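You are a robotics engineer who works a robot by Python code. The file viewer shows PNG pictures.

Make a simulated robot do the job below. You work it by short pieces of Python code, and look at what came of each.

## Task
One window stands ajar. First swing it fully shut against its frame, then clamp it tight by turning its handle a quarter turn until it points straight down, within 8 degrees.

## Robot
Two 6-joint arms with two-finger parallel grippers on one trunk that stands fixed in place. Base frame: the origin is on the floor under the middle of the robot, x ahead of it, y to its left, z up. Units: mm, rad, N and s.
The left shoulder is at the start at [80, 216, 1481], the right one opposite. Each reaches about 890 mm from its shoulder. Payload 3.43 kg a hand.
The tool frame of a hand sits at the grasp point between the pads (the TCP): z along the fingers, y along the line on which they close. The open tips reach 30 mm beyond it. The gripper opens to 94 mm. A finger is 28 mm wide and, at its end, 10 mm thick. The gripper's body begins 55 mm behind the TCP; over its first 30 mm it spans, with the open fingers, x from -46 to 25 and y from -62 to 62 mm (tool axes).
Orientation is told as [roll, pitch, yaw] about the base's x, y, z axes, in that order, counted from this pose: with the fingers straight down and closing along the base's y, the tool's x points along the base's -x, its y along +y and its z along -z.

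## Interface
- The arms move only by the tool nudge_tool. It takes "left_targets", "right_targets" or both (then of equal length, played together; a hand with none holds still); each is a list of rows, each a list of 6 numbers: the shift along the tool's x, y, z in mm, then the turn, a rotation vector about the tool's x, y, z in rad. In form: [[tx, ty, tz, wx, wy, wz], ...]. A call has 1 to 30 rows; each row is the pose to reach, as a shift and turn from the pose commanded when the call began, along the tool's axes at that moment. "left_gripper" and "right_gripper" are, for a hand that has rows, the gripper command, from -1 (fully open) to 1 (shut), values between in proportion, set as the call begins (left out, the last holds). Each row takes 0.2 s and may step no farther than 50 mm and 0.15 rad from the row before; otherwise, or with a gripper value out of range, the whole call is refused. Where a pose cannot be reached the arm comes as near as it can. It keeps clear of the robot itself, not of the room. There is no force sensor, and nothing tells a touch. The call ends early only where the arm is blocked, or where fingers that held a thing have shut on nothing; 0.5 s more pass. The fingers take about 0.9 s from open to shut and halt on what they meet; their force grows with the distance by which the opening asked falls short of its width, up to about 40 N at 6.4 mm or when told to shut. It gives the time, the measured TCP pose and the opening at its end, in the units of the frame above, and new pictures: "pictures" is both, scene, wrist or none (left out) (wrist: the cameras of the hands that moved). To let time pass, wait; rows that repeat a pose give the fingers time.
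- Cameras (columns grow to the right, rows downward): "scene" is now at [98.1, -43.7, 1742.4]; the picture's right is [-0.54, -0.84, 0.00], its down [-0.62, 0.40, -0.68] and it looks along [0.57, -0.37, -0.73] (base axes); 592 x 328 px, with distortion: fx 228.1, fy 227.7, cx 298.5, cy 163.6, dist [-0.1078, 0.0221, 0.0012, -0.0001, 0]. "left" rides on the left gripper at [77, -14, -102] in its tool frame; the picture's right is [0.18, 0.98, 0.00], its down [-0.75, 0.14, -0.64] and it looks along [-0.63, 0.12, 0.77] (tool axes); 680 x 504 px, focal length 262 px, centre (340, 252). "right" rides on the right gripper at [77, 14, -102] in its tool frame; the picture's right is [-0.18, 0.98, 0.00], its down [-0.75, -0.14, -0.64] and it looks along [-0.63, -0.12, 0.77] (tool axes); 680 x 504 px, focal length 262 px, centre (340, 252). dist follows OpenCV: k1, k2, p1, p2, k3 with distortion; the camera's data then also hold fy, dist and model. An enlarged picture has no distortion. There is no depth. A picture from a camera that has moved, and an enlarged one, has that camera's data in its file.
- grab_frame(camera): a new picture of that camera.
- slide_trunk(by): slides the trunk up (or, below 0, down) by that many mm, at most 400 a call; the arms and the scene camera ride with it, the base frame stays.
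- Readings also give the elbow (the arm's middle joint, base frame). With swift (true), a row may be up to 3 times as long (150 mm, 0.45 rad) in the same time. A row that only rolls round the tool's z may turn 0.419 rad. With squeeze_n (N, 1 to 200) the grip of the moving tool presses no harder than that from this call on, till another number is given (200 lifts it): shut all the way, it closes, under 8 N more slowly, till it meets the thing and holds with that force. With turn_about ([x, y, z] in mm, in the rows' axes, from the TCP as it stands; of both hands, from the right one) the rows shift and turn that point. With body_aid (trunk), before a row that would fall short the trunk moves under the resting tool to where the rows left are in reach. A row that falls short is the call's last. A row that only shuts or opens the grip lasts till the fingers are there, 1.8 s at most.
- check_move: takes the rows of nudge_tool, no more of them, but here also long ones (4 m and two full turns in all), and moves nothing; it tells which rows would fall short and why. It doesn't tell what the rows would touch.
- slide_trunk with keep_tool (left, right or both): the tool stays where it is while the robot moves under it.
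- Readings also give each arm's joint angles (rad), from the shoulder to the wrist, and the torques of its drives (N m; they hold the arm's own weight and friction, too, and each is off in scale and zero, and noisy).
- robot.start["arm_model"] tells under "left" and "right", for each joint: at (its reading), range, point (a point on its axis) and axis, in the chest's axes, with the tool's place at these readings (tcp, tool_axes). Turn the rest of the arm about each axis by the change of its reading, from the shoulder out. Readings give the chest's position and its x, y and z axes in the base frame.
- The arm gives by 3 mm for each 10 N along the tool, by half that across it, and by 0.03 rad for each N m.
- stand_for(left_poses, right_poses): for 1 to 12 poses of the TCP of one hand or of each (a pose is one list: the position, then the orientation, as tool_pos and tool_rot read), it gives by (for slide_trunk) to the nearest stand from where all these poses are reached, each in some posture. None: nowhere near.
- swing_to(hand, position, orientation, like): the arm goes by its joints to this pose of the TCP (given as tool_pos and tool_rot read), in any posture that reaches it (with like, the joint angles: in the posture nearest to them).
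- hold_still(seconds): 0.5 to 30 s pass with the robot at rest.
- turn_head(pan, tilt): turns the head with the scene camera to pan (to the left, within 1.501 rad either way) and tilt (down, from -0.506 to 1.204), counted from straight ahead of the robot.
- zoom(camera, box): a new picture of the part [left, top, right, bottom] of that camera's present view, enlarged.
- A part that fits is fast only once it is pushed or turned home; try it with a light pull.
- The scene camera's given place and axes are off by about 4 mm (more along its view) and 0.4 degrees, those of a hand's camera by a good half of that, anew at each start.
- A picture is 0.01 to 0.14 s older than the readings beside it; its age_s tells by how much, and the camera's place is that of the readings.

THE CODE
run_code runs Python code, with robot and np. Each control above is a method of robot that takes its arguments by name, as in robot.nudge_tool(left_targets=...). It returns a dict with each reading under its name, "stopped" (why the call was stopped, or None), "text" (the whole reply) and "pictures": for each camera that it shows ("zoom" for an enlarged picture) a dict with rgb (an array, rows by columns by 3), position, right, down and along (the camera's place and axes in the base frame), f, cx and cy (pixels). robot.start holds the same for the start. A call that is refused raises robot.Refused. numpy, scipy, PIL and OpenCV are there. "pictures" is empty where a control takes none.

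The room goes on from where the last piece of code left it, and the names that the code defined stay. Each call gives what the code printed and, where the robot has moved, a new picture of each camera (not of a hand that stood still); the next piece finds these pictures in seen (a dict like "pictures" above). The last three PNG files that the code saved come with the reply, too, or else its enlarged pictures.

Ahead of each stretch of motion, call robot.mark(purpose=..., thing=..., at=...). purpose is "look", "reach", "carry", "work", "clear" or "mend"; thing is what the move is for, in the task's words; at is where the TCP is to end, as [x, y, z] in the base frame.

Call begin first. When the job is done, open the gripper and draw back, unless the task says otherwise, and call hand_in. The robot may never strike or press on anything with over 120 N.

Request:
begin()

```text
The code runs in /workdir/runs/start0.
clock: 0.0
left_tool_pos: [664.3, 66.0, 1169.4]
left_tool_rot: [0.0, 0.0, -0.001]
left_opening: 94.0
left_joint angles: [-0.25, 0.864, 0.0, 1.147, 0.0, -2.011, 0.25]
left_joint torques: [0.17, 22.15, -0.57, 7.06, 0.02, -0.1, -0.1]
left_elbow: [371.3, 142.2, 1273.7]
right_tool_pos: [645.8, -421.8, 1162.5]
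right_tool_rot: [0.001, 0.001, -0.002]
right_opening: 94.2
right_joint angles: [0.351, 0.853, 0.0, 1.141, 0.0, -1.995, -0.349]
right_joint torques: [1.46, 18.85, -0.31, 4.77, 0.0, -0.1, -0.26]
right_elbow: [355.8, -317.3, 1270.8]
trunk travel left (down, up): [-813.0, 27.0]
chest position: [0.8, 0.6, 1481.6]
chest axes: [[1.0, 0.0, -0.0003], [0.0, 1.0, 0.0001], [0.0003, -0.0001, 1.0]]
head pan, tilt: [-0.572, 0.824]
at 0 s; pictures: scene, right, left
```

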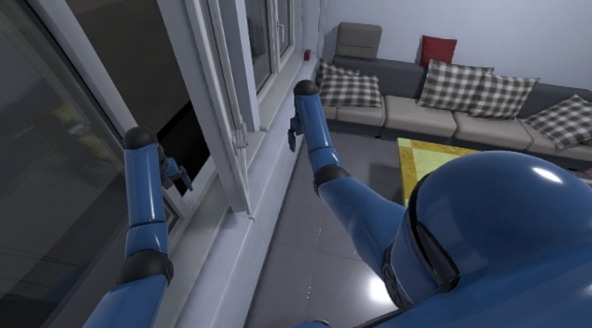

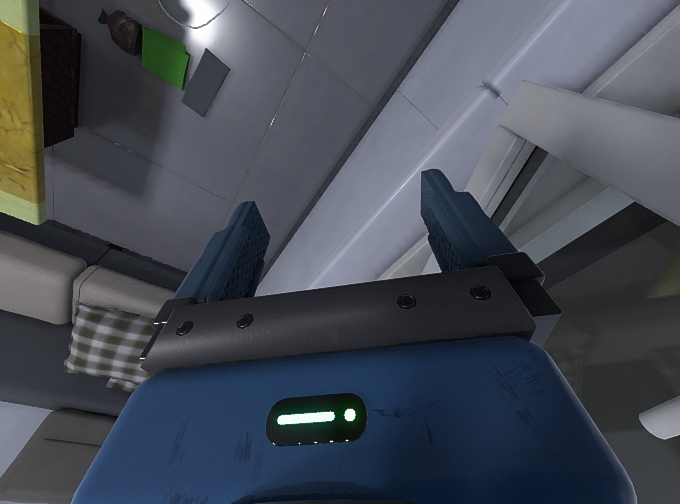

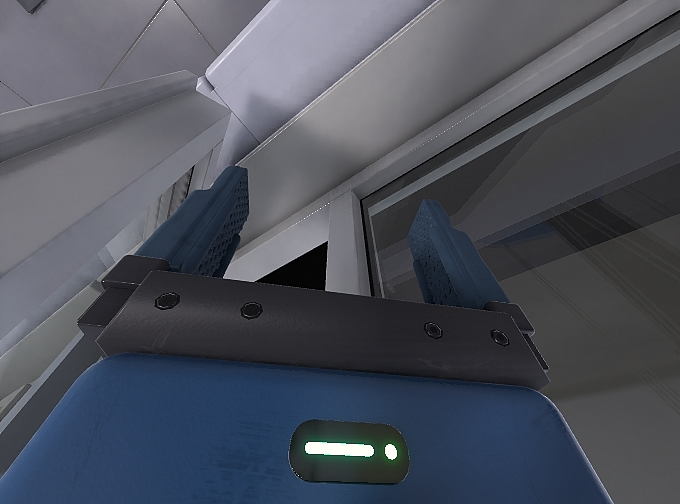

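```python
import json
from PIL import Image
s=robot.start
print(s.keys())
for k,v in s.items():
    if k not in ('pictures',): print(k, v)
for c,p in s['pictures'].items():
    print(c,{k:(v if k!='rgb' else v.shape) for k,v in p.items()})
Image.fromarray(s['pictures']['scene']['rgb']).resize((1776,984),Image.LANCZOS).save('scene0.png')
z=robot.zoom(camera='scene',box=[160,60,340,240])
print(z.keys(), {k:(v if k!='rgb' else v.shape) for k,v in z['pictures']['zoom'].items()})
Image.fromarray(z['pictures']['zoom']['rgb']).save('z0.png')
```

```text
dict_keys(['stopped', 'text', 'clock', 'left_tool_pos', 'left_tool_rot', 'left_opening', 'left_joint angles', 'left_joint torques', 'left_elbow', 'right_tool_pos', 'right_tool_rot', 'right_opening', 'right_joint angles', 'right_joint torques', 'right_elbow', 'trunk travel left (down, up)', 'chest position', 'chest axes', 'head pan, tilt', 'pictures', 'arm_model'])
stopped None
text clock: 0.0
left_tool_pos: [664.3, 66.0, 1169.4]
left_tool_rot: [0.0, 0.0, -0.001]
left_opening: 94.0
left_joint angles: [-0.25, 0.864, 0.0, 1.147, 0.0, -2.011, 0.25]
left_joint torques: [0.17, 22.15, -0.57, 7.06, 0.02, -0.1, -0.1]
left_elbow: [371.3, 142.2, 1273.7]
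right_tool_pos: [645.8, -421.8, 1162.5]
right_tool_rot: [0.001, 0.001, -0.002]
right_opening: 94.2
right_joint angles: [0.351, 0.853, 0.0, 1.141, 0.0, -1.995, -0.349]
right_joint torques: [1.46, 18.85, -0.31, 4.77, 0.0, -0.1, -0.26]
right_elbow: [355.8, -317.3, 1270.8]
trunk travel left (down, up): [-813.0, 27.0]
chest position: [0.8, 0.6, 1481.6]
chest axes: [[1.0, 0.0, -0.0003], [0.0, 1.0, 0.0001], [0.0003, -0.0001, 1.0]]
head pan, tilt: [-0.572, 0.824]
clock 0.0
left_tool_pos [664.3, 66.0, 1169.4]
left_tool_rot [0.0, 0.0, -0.001]
left_opening 94.0
left_joint angles [-0.25, 0.864, 0.0, 1.147, 0.0, -2.011, 0.25]
left_joint torques [0.17, 22.15, -0.57, 7.06, 0.02, -0.1, -0.1]
left_elbow [371.3, 142.2, 1273.7]
right_tool_pos [645.8, -421.8, 1162.5]
right_tool_rot [0.001, 0.001, -0.002]
right_opening 94.2
right_joint angles [0.351, 0.853, 0.0, 1.141, 0.0, -1.995, -0.349]
right_joint torques [1.46, 18.85, -0.31, 4.77, 0.0, -0.1, -0.26]
right_elbow [355.8, -317.3, 1270.8]
trunk travel left (down, up) [-813.0, 27.0]
chest position [0.8, 0.6, 1481.6]
chest axes [[1.0, 0.0, -0.0003], [0.0, 1.0, 0.0001], [0.0003, -0.0001, 1.0]]
head pan, tilt [-0.572, 0.824]
arm_model {'left': {'at': [-0.24993, 0.86324, 0.0, 1.14738, 0.0, -2.0101, 0.25011], 'range': [[-1.8675, 1.8675], [-1.15192, 2.16421], [0.0, 0.0], [0.03491, 2.56563], [-2.86234, 2.86234], [-2.00713, 2.00713], [-3.00197, 3.00197]], 'point': [[79.5, 215.8, 102.1], [79.5, 215.8, 0.2], [159.6, 195.3, -70.4], [369.7, 141.7, -207.1], [474.1, 115.0, -197.3], [663.4, 66.7, -105.3], [663.4, 66.7, -175.3]], 'axis': [[-0.0003, 0.0001, 1.0], [-0.2474, -0.9689, 0.0], [0.0, 0.0, 0.0], [-0.2474, -0.9689, 0.0], [-0.8766, 0.2238, -0.4261], [-0.2474, -0.9689, 0.0], [-0.0009, 0.0002, 1.0]], 'slides': [False, False, False, False, False, False, False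], 'tcp': [663.6, 66.6, -310.3], 'tool_axes': [[-1.0, -0.0001, -0.0009], [-0.0001, 1.0, -0.0002], [0.0009, -0.0002, -1.0]]}, 'right': {'at': [0.34994, 0.85329, 0.0, 1.14092, 0.00035, -1.99404, -0.34854], 'range': [[-1.8675, 1.8675], [-1.15192, 2.16421], [0.0, 0.0], [0.03491, 2.56563], [-2.86234, 2.86234], [-2.00713, 2.00713], [-3.00197, 3.00197]], 'point': [[79.5, -215.5, 102.1], [79.5, -215.5, 0.3], [156.5, -243.6, -71.2], [359.0, -317.5, -210.1], [460.3, -354.5, -202.0], [645.2, -422.0, -113.2], [645.2, -422.0, -183.2]], 'axis': [[0.0003, -0.0001, -1.0], [-0.3429, -0.9394, 0.0], [0.0, 0.0, 0.0], [-0.3429, -0.9394, 0.0], [0.8563, -0.3126, 0.4112], [-0.3428, -0.9394, -0.0003], [0.0005, 0.0001, -1.0]], 'slides': [False, False, False, False, False, False, False], 'tcp': [645.3, -422.0, -318.2], 'tool_axes': [[-1.0, 0.0013, -0.0005], [0.0013, 1.0, 0.0001], [0.0005, 0.0001, -1.0]]}}
scene {'position': array([  98.1,  -43.7, 1742.4]), 'right': array([-5.418e-01, -8.405e-01,  1.000e-04]), 'down': array([-0.617 ,  0.3976, -0.6792]), 'along': array([ 0.5708, -0.368 , -0.734 ]), 'f': 228.1, 'cx': 298.5, 'cy': 163.6, 'fy': 227.7, 'dist': array([-1.078e-01,  2.210e-02,  1.200e-03, -1.000e-04,  0.000e+00]), 'model': 'radial', 'age_s': 0.023, 'rgb': (328, 592, 3)}
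right {'position': array([ 569.9, -407.4, 1264.4]), 'right': array([1.854e-01, 9.827e-01, 1.000e-04]), 'down': array([ 0.7543, -0.1424,  0.6409]), 'along': array([ 0.6298, -0.1188, -0.7677]), 'f': 261.6, 'cx': 340.0, 'cy': 252.0, 'age_s': 0.043, 'rgb': (504, 680, 3)}
left {'position': array([ 587.4,   51.9, 1272.6]), 'right': array([-1.848e-01,  9.828e-01, -8.000e-04]), 'down': array([0.7537, 0.1423, 0.6416]), 'along': array([ 0.6307,  0.118 , -0.767 ]), 'f': 261.6, 'cx': 340.0, 'cy': 252.0, 'age_s': 0.025, 'rgb': (504, 680, 3)}
dict_keys(['stopped', 'text', '1.72 times; it has an f, cx and cy of its own', 'pictures']) {'position': array([  98.1,  -43.7, 1742.4]), 'right': array([-5.418e-01, -8.405e-01,  1.000e-04]), 'down': array([-0.617 ,  0.3976, -0.6792]), 'along': array([ 0.5708, -0.368 , -0.734 ]), 'f': 391.5, 'cx': 386.0, 'cy': 190.1, 'age_s': 0.023, 'rgb': (328, 592, 3)}
at 0 s; pictures: scene0.png, z0.png
```

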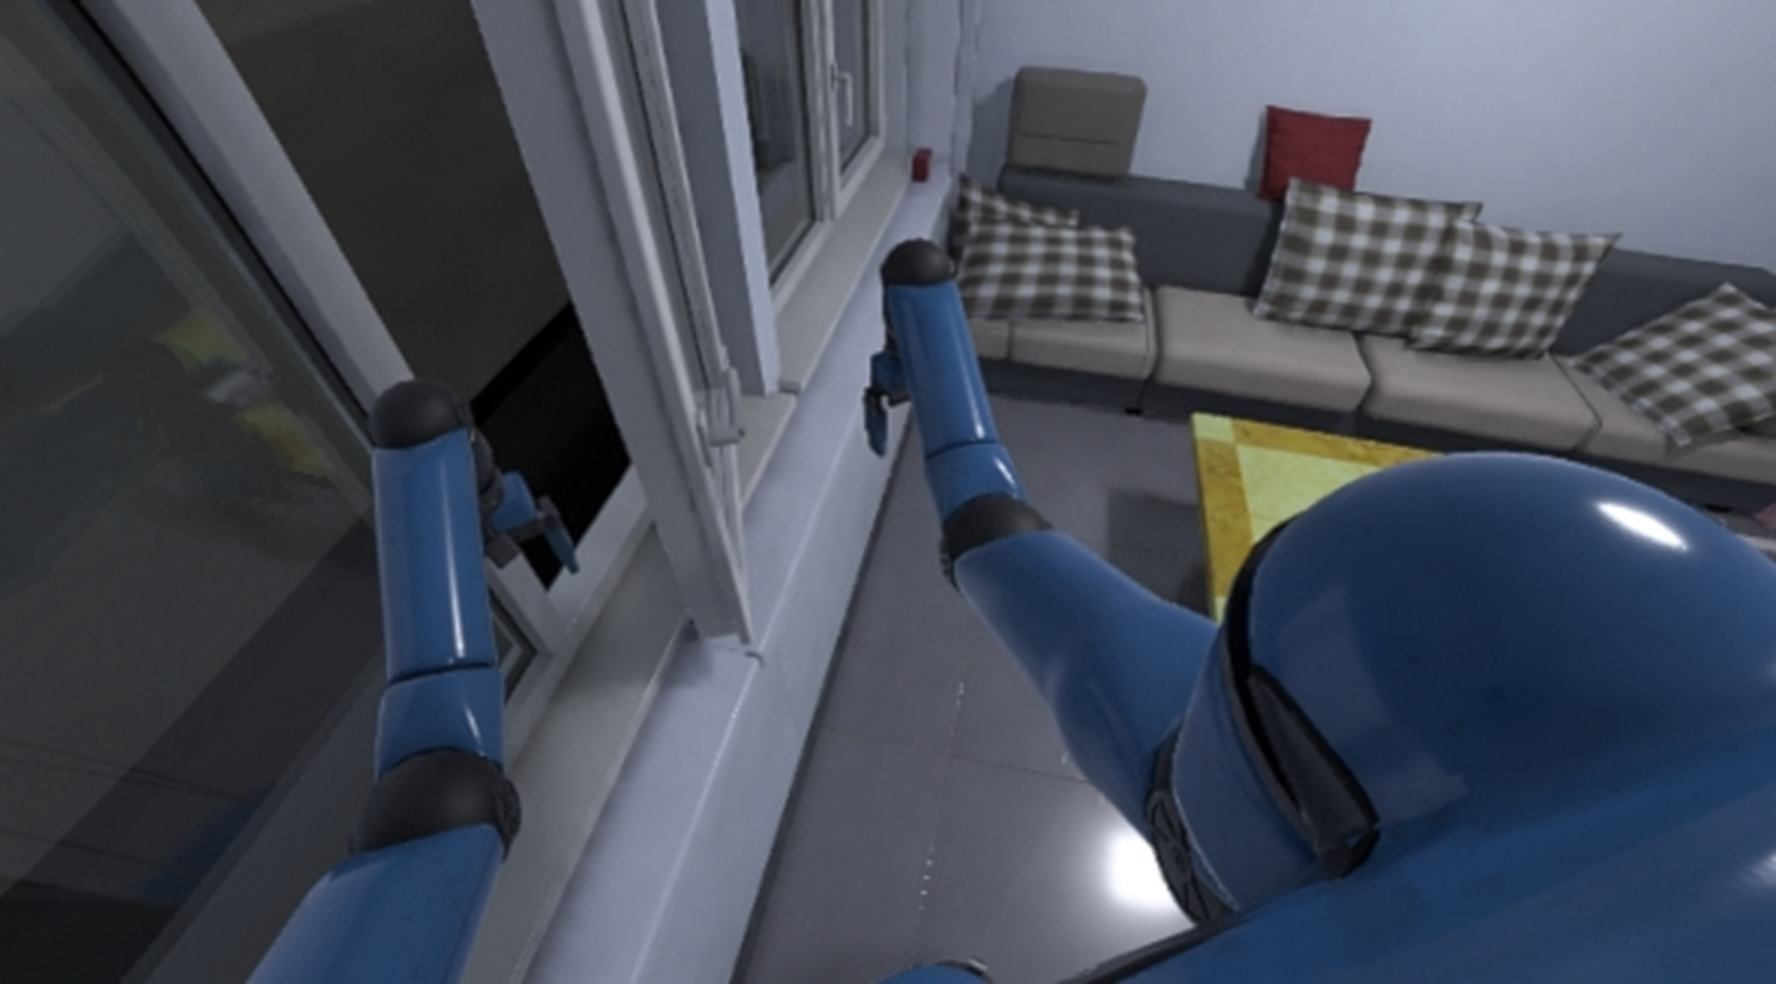

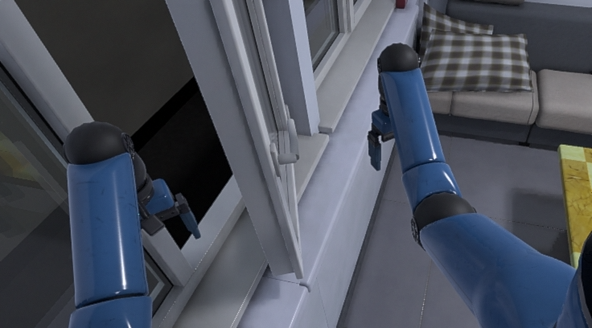

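```python
def sv(p,name,k=2):
    im=Image.fromarray(p['rgb']); im=im.resize((im.width*k,im.height*k),Image.LANCZOS); im.save(name)
def zm(cam,box,name,k=2):
    p=robot.zoom(camera=cam,box=box)['pictures']['zoom']; sv(p,name,k); print(name,{a:(v if a!='rgb' else v.shape) for a,v in p.items()}); return p
zA=zm('scene',[195,110,285,160],'zA.png')
zB=zm('scene',[190,180,290,235],'zB.png')
zC=zm('scene',[235,0,335,55],'zC.png')
```

```text
zA.png {'position': array([  98.1,  -43.7, 1742.4]), 'right': array([-5.418e-01, -8.405e-01,  1.000e-04]), 'down': array([-0.617 ,  0.3976, -0.6792]), 'along': array([ 0.5708, -0.368 , -0.734 ]), 'f': 1447.7, 'cx': 676.6, 'cy': 351.2, 'age_s': 0.023, 'rgb': (328, 592, 3)}
zB.png {'position': array([  98.1,  -43.7, 1742.4]), 'right': array([-5.418e-01, -8.405e-01,  1.000e-04]), 'down': array([-0.617 ,  0.3976, -0.6792]), 'along': array([ 0.5708, -0.368 , -0.734 ]), 'f': 1301.0, 'cx': 640.4, 'cy': -93.9, 'age_s': 0.023, 'rgb': (328, 592, 3)}
zC.png {'position': array([  98.1,  -43.7, 1742.4]), 'right': array([-5.418e-01, -8.405e-01,  1.000e-04]), 'down': array([-0.617 ,  0.3976, -0.6792]), 'along': array([ 0.5708, -0.368 , -0.734 ]), 'f': 1175.6, 'cx': 370.9, 'cy': 903.9, 'age_s': 0.023, 'rgb': (328, 592, 3)}
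at 0 s; pictures: zA.png, zB.png, zC.png
```

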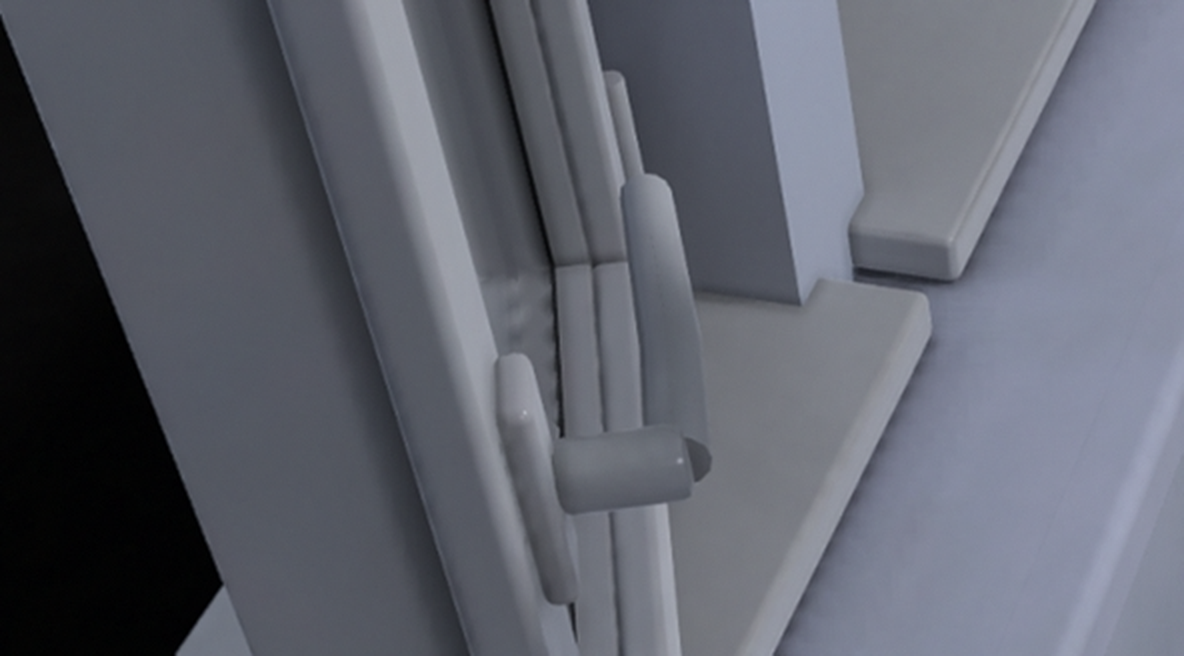

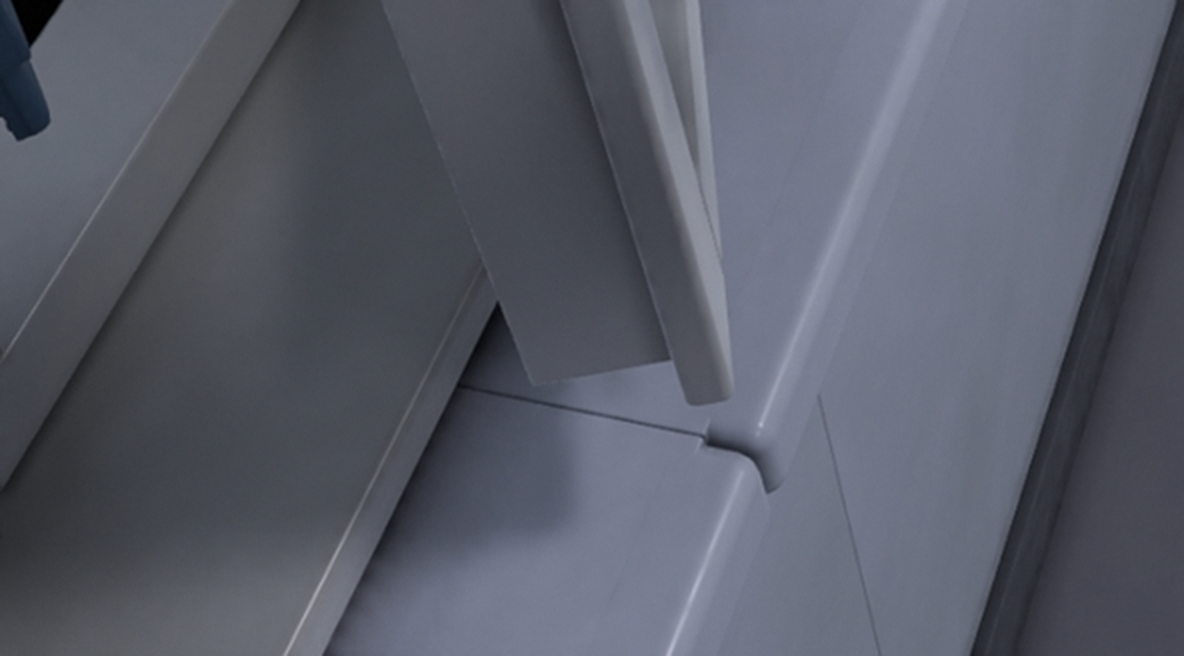

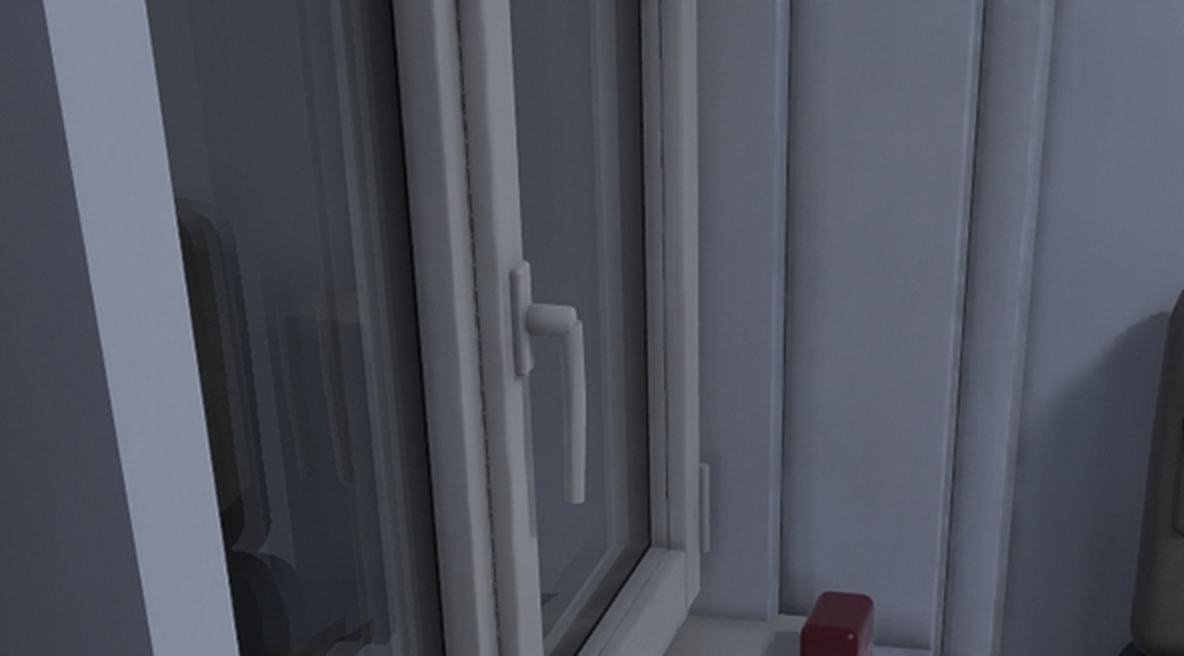

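```python
P0=s['pictures']
sv(P0['right'],'r0.png',2); sv(P0['left'],'l0.png',2)
zR=zm('right',[560,360,680,470],'zR.png')
```

```text
zR.png {'position': array([ 569.9, -407.4, 1264.4]), 'right': array([1.854e-01, 9.827e-01, 1.000e-04]), 'down': array([ 0.7543, -0.1424,  0.6409]), 'along': array([ 0.6298, -0.1188, -0.7677]), 'f': 1198.4, 'cx': -877.8, 'cy': -494.8, 'age_s': 0.043, 'rgb': (504, 680, 3)}
at 0 s; pictures: r0.png, l0.png, zR.png
```

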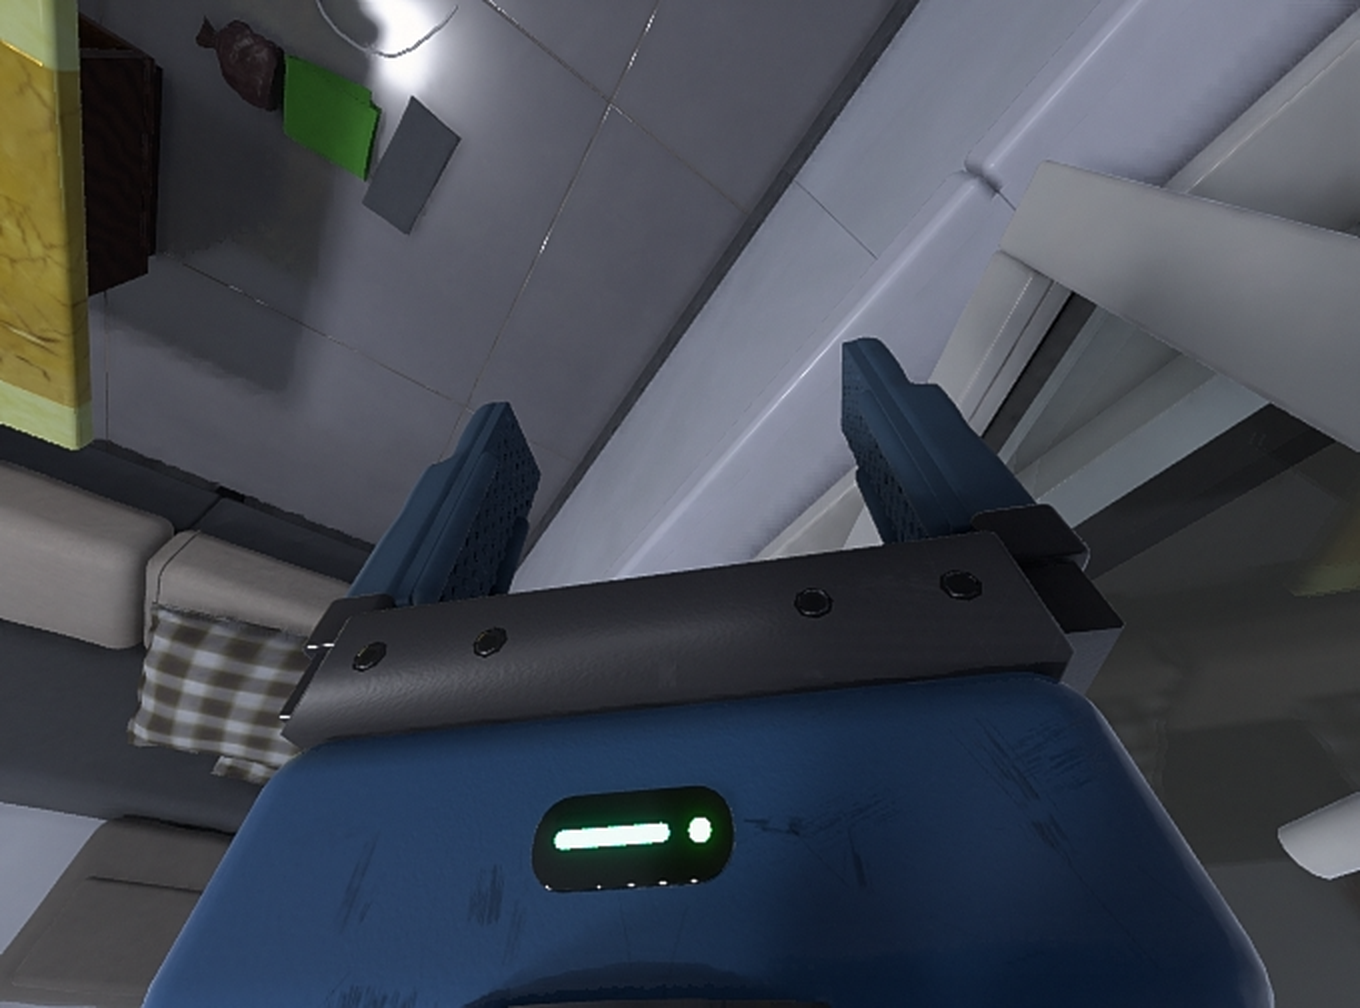

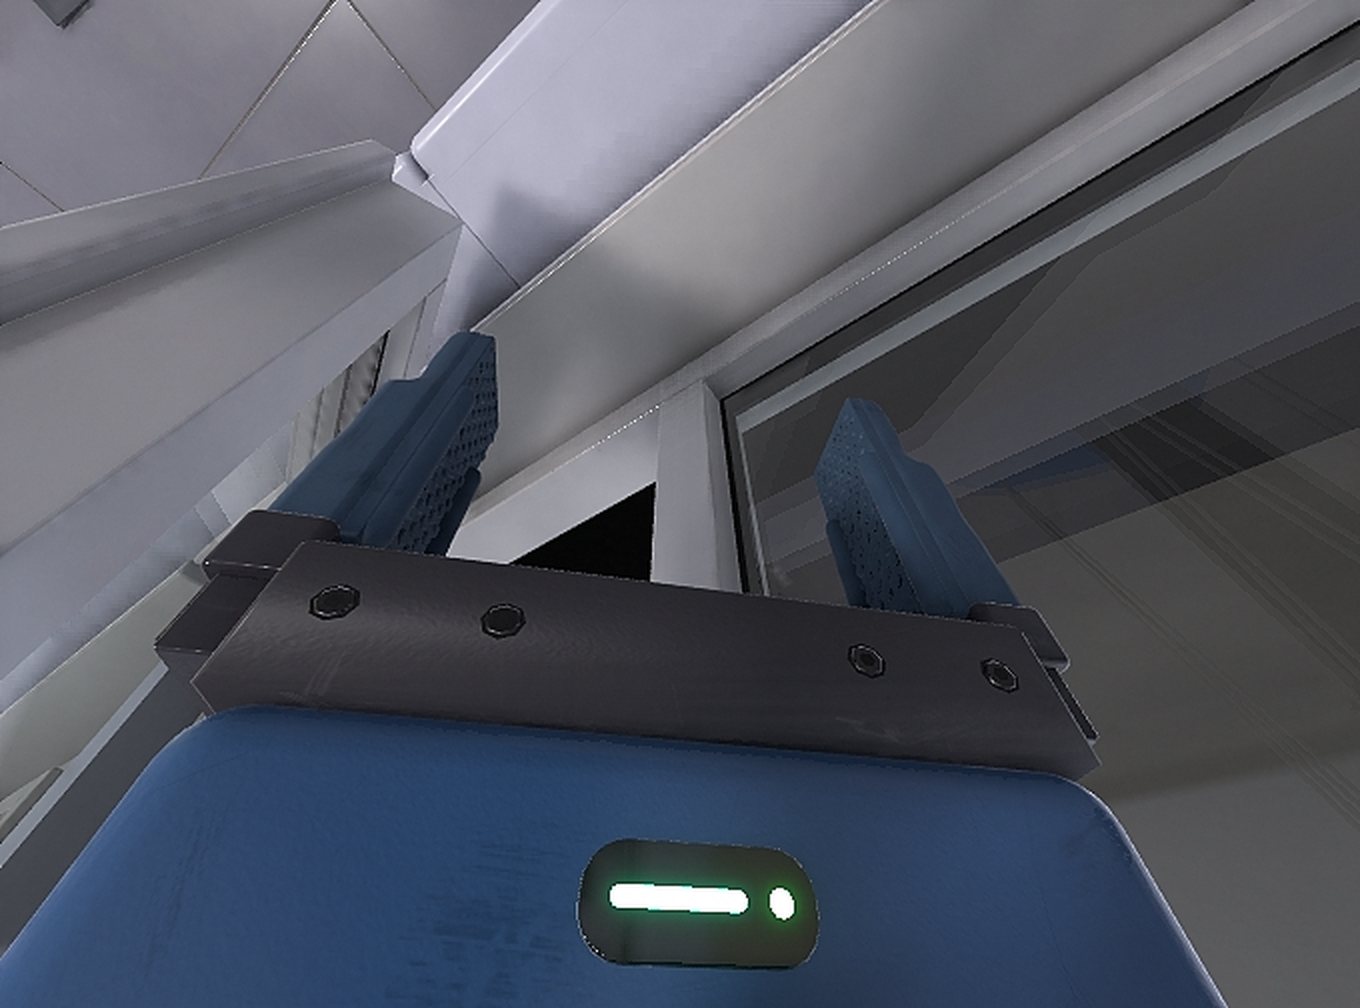

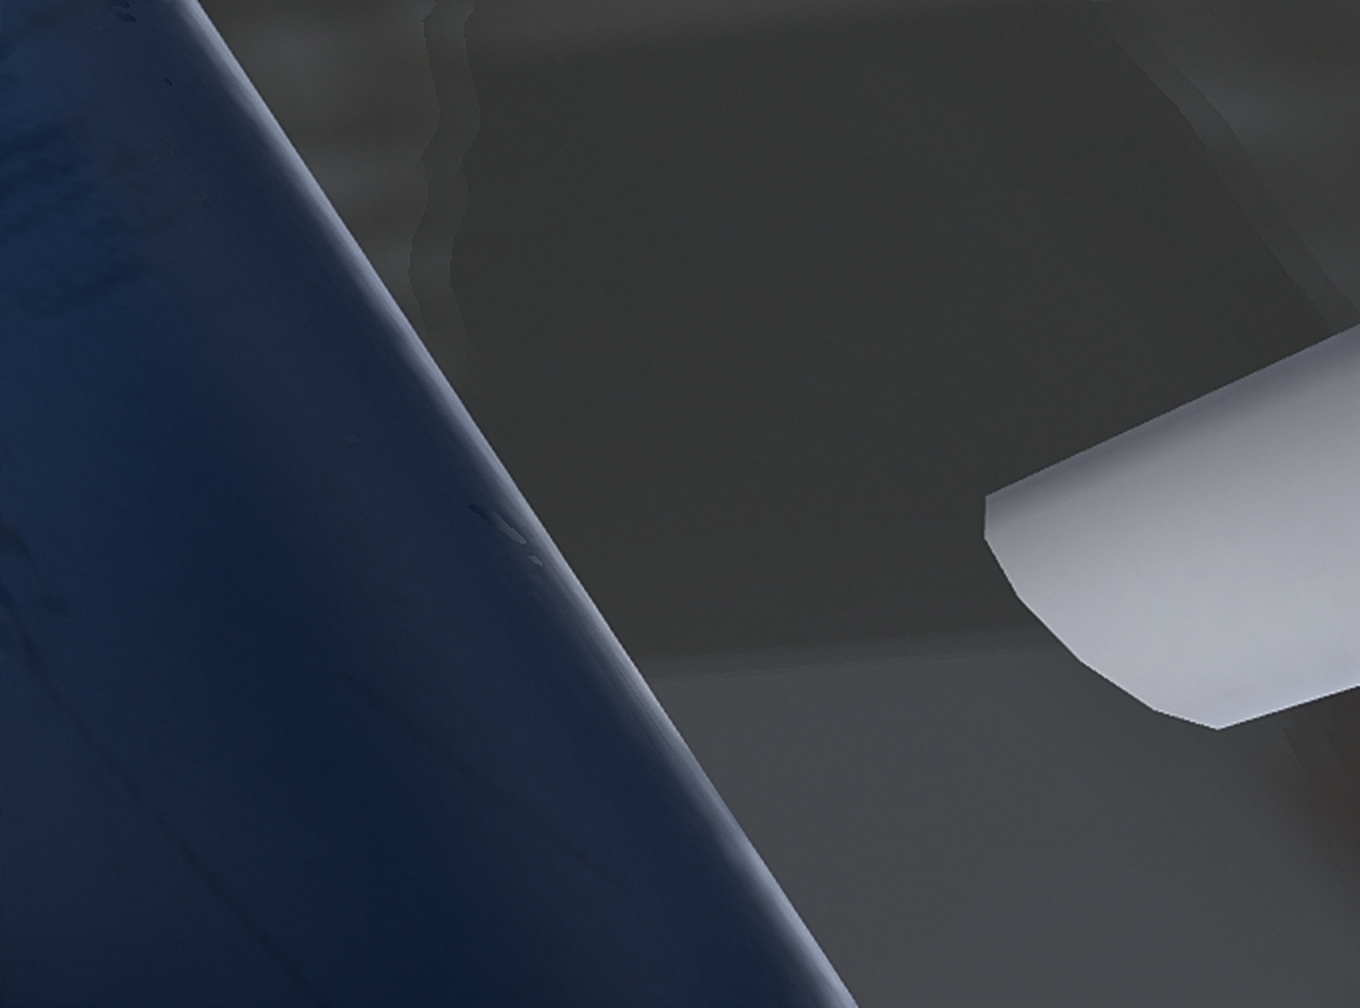

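```python
import cv2
from scipy.spatial.transform import Rotation as Rot
def ray(p,u,v,k=1):
    # (u,v) in picture enlarged k times
    u=(u+0.5)/k-0.5; v=(v+0.5)/k-0.5
    if 'dist' in p:
        K=np.array([[p['f'],0,p['cx']],[0,p.get('fy',p['f']),p['cy']],[0,0,1]])
        x,y=cv2.undistortPointsIter(np.array([[[u,v]]],float),K,np.array(p['dist']),None,None,(3,100,1e-9))[0,0]
    else: x=(u-p['cx'])/p['f']; y=(v-p['cy'])/p['f']
    d=np.array(p['along'])+x*np.array(p['right'])+y*np.array(p['down'])
    return np.array(p['position'],float), d/np.linalg.norm(d)
def proj(p,X,k=1):
    d=np.array(X,float)-p['position']; z=d@p['along']; x=d@p['right']/z; y=d@p['down']/z
    if 'dist' in p:
        k1,k2,p1,p2,k3=p['dist']; r2=x*x+y*y; c=1+k1*r2+k2*r2*r2
        x,y=x*c+2*p1*x*y+p2*(r2+2*x*x), y*c+p1*(r2+2*y*y)+2*p2*x*y
    u=p['f']*x+p['cx']; v=p.get('fy',p['f'])*y+p['cy']
    return np.array([(u+.5)*k-.5,(v+.5)*k-.5])
def tri(*rays):
    A=np.zeros((3,3));b=np.zeros(3)
    for o,d in rays:
        M=np.eye(3)-np.outer(d,d);A+=M;b+=M@o
    X=np.linalg.solve(A,b)
    return X,[round(float(np.linalg.norm(np.cross(X-o,d))),1) for o,d in rays]
def atz(r,z):
    o,d=r; return o+d*(z-o[2])/d[2]
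np.set_printoptions(precision=3,suppress=True)
R0,L0,S0=P0['right'],P0['left'],P0['scene']
print('lip corner',tri(ray(R0,1044,161,2),ray(zB,731,399,2),ray(L0,372,140,2)))
print('lip back',tri(ray(zB,690,404,2),ray(L0,397,153,2)))
print('outer corner',tri(ray(zB,533,385,2),ray(L0,463,223,2)))
print('inner corner',tri(ray(zB,670,360,2),ray(L0,391,179,2)))
print('handle tip',tri(ray(zR,1100,610,2),ray(zA,646,185,2)))
print('mullion foot',tri(ray(L0,659,405,2),ray(S0,562,632,3)))
print('mullion foot L',tri(ray(L0,704,378,2),ray(S0,549,655,3)))
print('mullion foot back',tri(ray(L0,655,483,2),ray(S0,548,589,3)))
for nm,p,a,b,k in [('sill edge L',L0,(480,323),(870,0),2),('frame L',L0,(600,440),(1200,88),2),('sill zB',zB,(285,655),(482,262),2),('frame zB',zB,(0,357),(232,0),2),('sash bottom R',R0,(1044,161),(935,378),2),('sash glass R',R0,(1075,292),(985,435),2),('skirt',R0,(915,0),(520,560),2)]:
    A=atz(ray(p,*a,k),900);B=atz(ray(p,*b,k),900); d=B-A
    print(nm,A,B,np.degrees(np.arctan2(d[1],d[0])))
```

```text
lip corner (array([ 669.345, -155.296,  814.297]), [2.8, 6.3, 4.3])
lip back (array([ 668.902, -134.567,  829.729]), [2.4, 2.4])
outer corner (array([701.076, -85.945, 845.348]), [3.7, 3.7])
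inner corner (array([ 682.661, -134.764,  844.02 ]), [2.7, 2.7])
handle tip (array([ 802.459, -245.236, 1208.695]), [3.0, 3.0])
mullion foot (array([795.815,  82.688, 890.249]), [9.9, 9.9])
mullion foot L (array([777.236, 114.484, 872.742]), [7.3, 7.3])
mullion foot back (array([858.698,  83.617, 916.193]), [3.4, 3.4])
sill edge L [753.144 -64.103 900.   ] [543.581 142.432 900.   ] 135.41712295409485
frame L [836.785  29.545 900.   ] [542.875 337.662 900.   ] 133.64810882197472
sill zB [608.999  29.186 900.   ] [722.191 -84.423 900.   ] -45.1052308877741
frame zB [779.355  80.39  900.   ] [899.555 -44.167 900.   ] -46.019878352732796
sash bottom R [ 650.661 -205.811  900.   ] [ 782.238 -251.924  900.   ] -19.313583160094364
sash glass R [ 734.115 -166.339  900.   ] [ 842.312 -205.691  900.   ] -19.987205527062784
skirt [ 566.102 -286.702  900.   ] [ 909.926 -634.121  900.   ] -45.29796084511226
at 0 s; pictures: none, as the robot has not moved
```

```python
zL1=zm('left',[160,50,280,140],'zL1.png')
zL2=zm('left',[280,170,400,260],'zL2.png')
zD=zm('scene',[150,180,240,230],'zD.png')
```

```text
zL1.png {'position': array([ 587.4,   51.9, 1272.6]), 'right': array([-0.185,  0.983, -0.001]), 'down': array([0.754, 0.142, 0.642]), 'along': array([ 0.631,  0.118, -0.767]), 'f': 1464.7, 'cx': 1012.0, 'cy': 1131.2, 'age_s': 0.025, 'rgb': (504, 680, 3)}
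zL2.png {'position': array([ 587.4,   51.9, 1272.6]), 'right': array([-0.185,  0.983, -0.001]), 'down': array([0.754, 0.142, 0.642]), 'along': array([ 0.631,  0.118, -0.767]), 'f': 1464.7, 'cx': 340.0, 'cy': 459.2, 'age_s': 0.025, 'rgb': (504, 680, 3)}
zD.png {'position': array([  98.1,  -43.7, 1742.4]), 'right': array([-0.542, -0.841,  0.   ]), 'down': array([-0.617,  0.398, -0.679]), 'along': array([ 0.571, -0.368, -0.734]), 'f': 1379.3, 'cx': 948.1, 'cy': -97.8, 'age_s': 0.023, 'rgb': (328, 592, 3)}
at 0 s; pictures: zL1.png, zL2.png, zD.png
```

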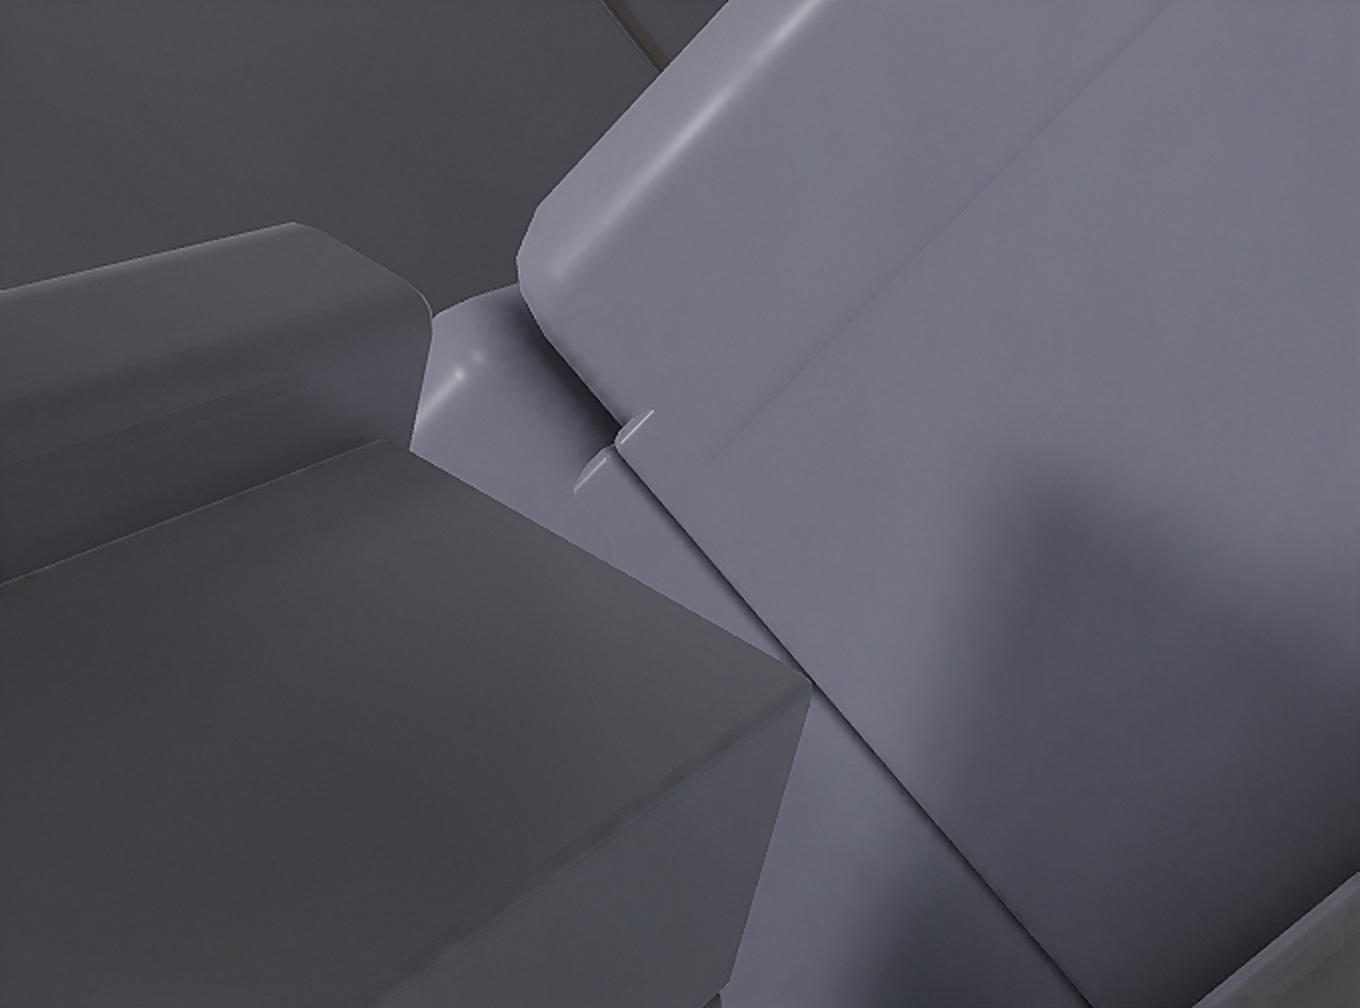

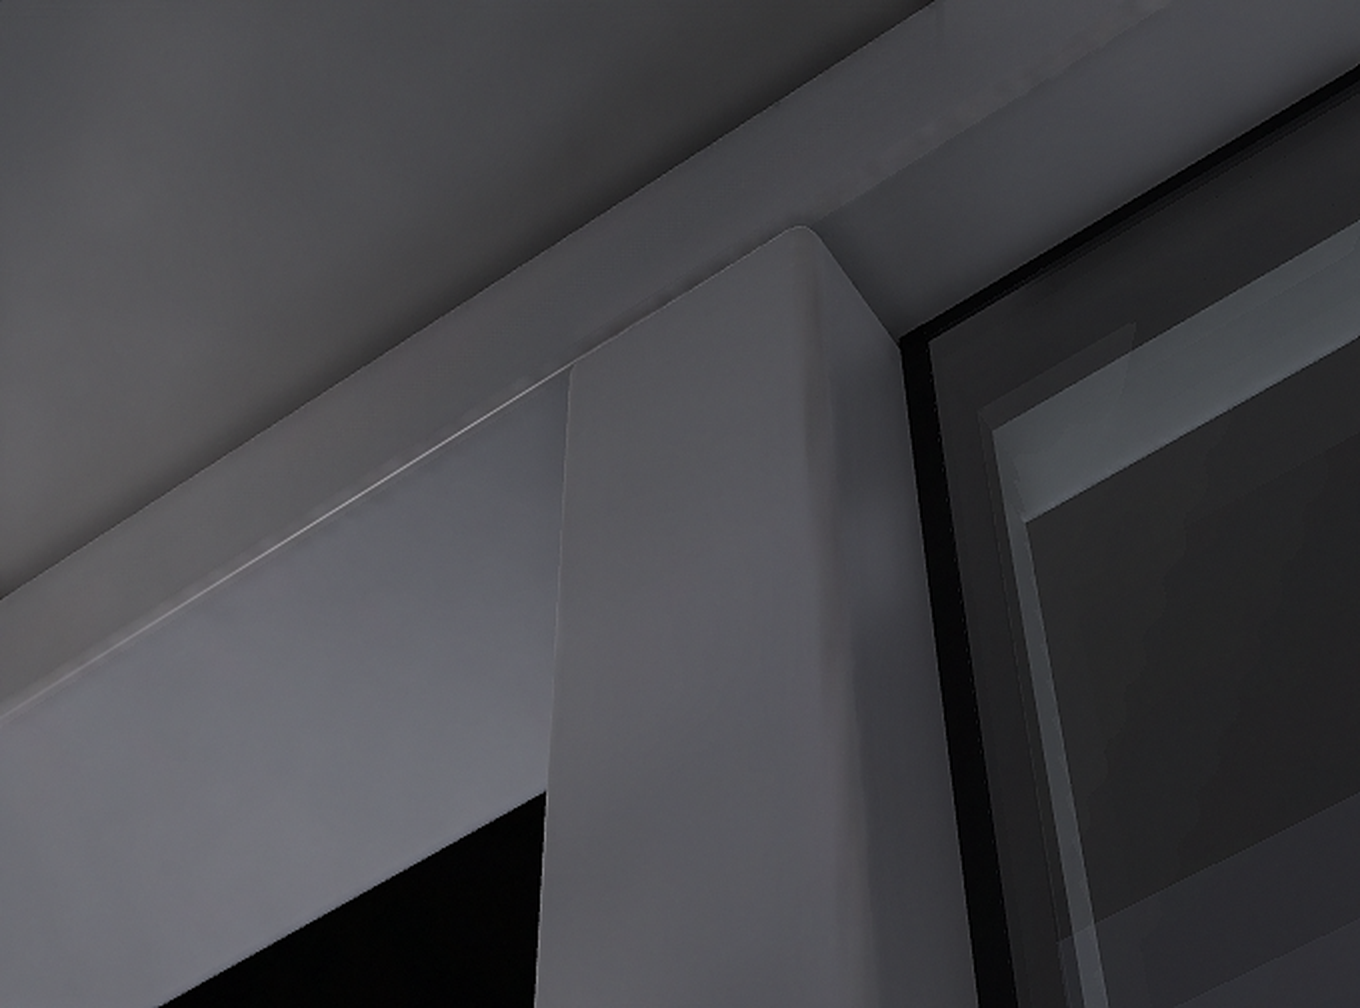

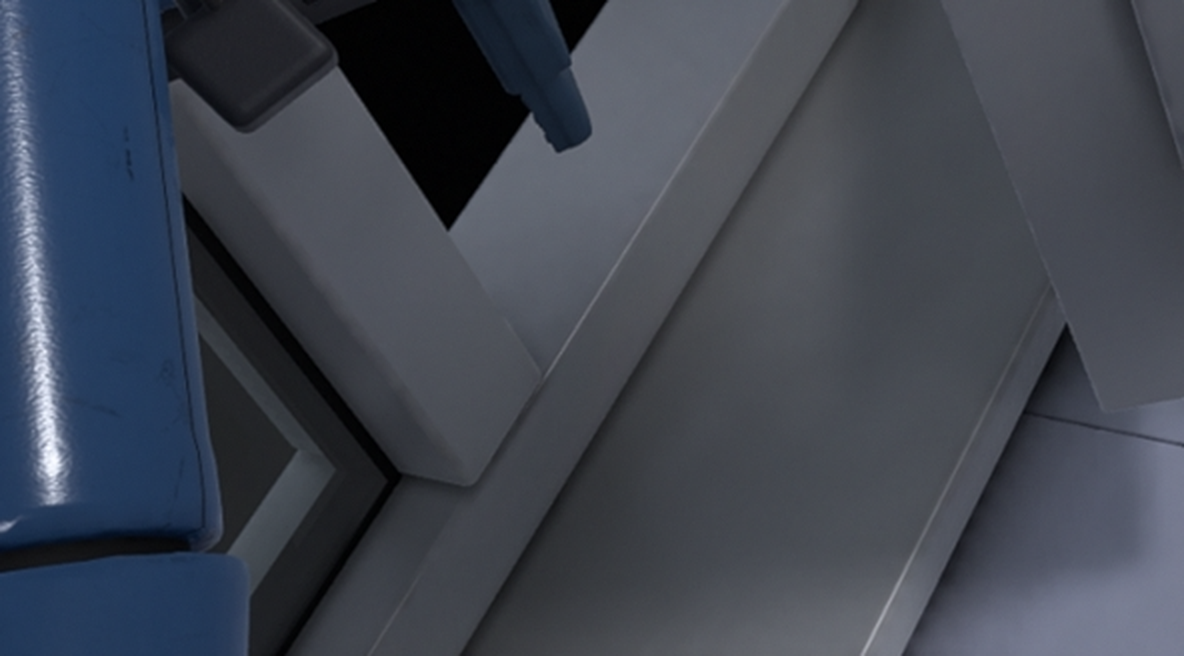

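```python
zR1=zm('right',[460,65,580,155],'zR1.png')
zE=zm('scene',[150,0,290,80],'zE.png')
zF=zm('scene',[215,115,275,155],'zF.png')
```

```text
zR1.png {'position': array([ 569.9, -407.4, 1264.4]), 'right': array([0.185, 0.983, 0.   ]), 'down': array([ 0.754, -0.142,  0.641]), 'along': array([ 0.63 , -0.119, -0.768]), 'f': 1464.7, 'cx': -668.0, 'cy': 1047.2, 'age_s': 0.043, 'rgb': (504, 680, 3)}
zE.png {'position': array([  98.1,  -43.7, 1742.4]), 'right': array([-0.542, -0.841,  0.   ]), 'down': array([-0.617,  0.398, -0.679]), 'along': array([ 0.571, -0.368, -0.734]), 'f': 774.2, 'cx': 589.5, 'cy': 616.9, 'age_s': 0.023, 'rgb': (328, 592, 3)}
zF.png {'position': array([  98.1,  -43.7, 1742.4]), 'right': array([-0.542, -0.841,  0.   ]), 'down': array([-0.617,  0.398, -0.679]), 'along': array([ 0.571, -0.368, -0.734]), 'f': 1819.4, 'cx': 729.6, 'cy': 396.7, 'age_s': 0.023, 'rgb': (328, 592, 3)}
at 0 s; pictures: zR1.png, zE.png, zF.png
```

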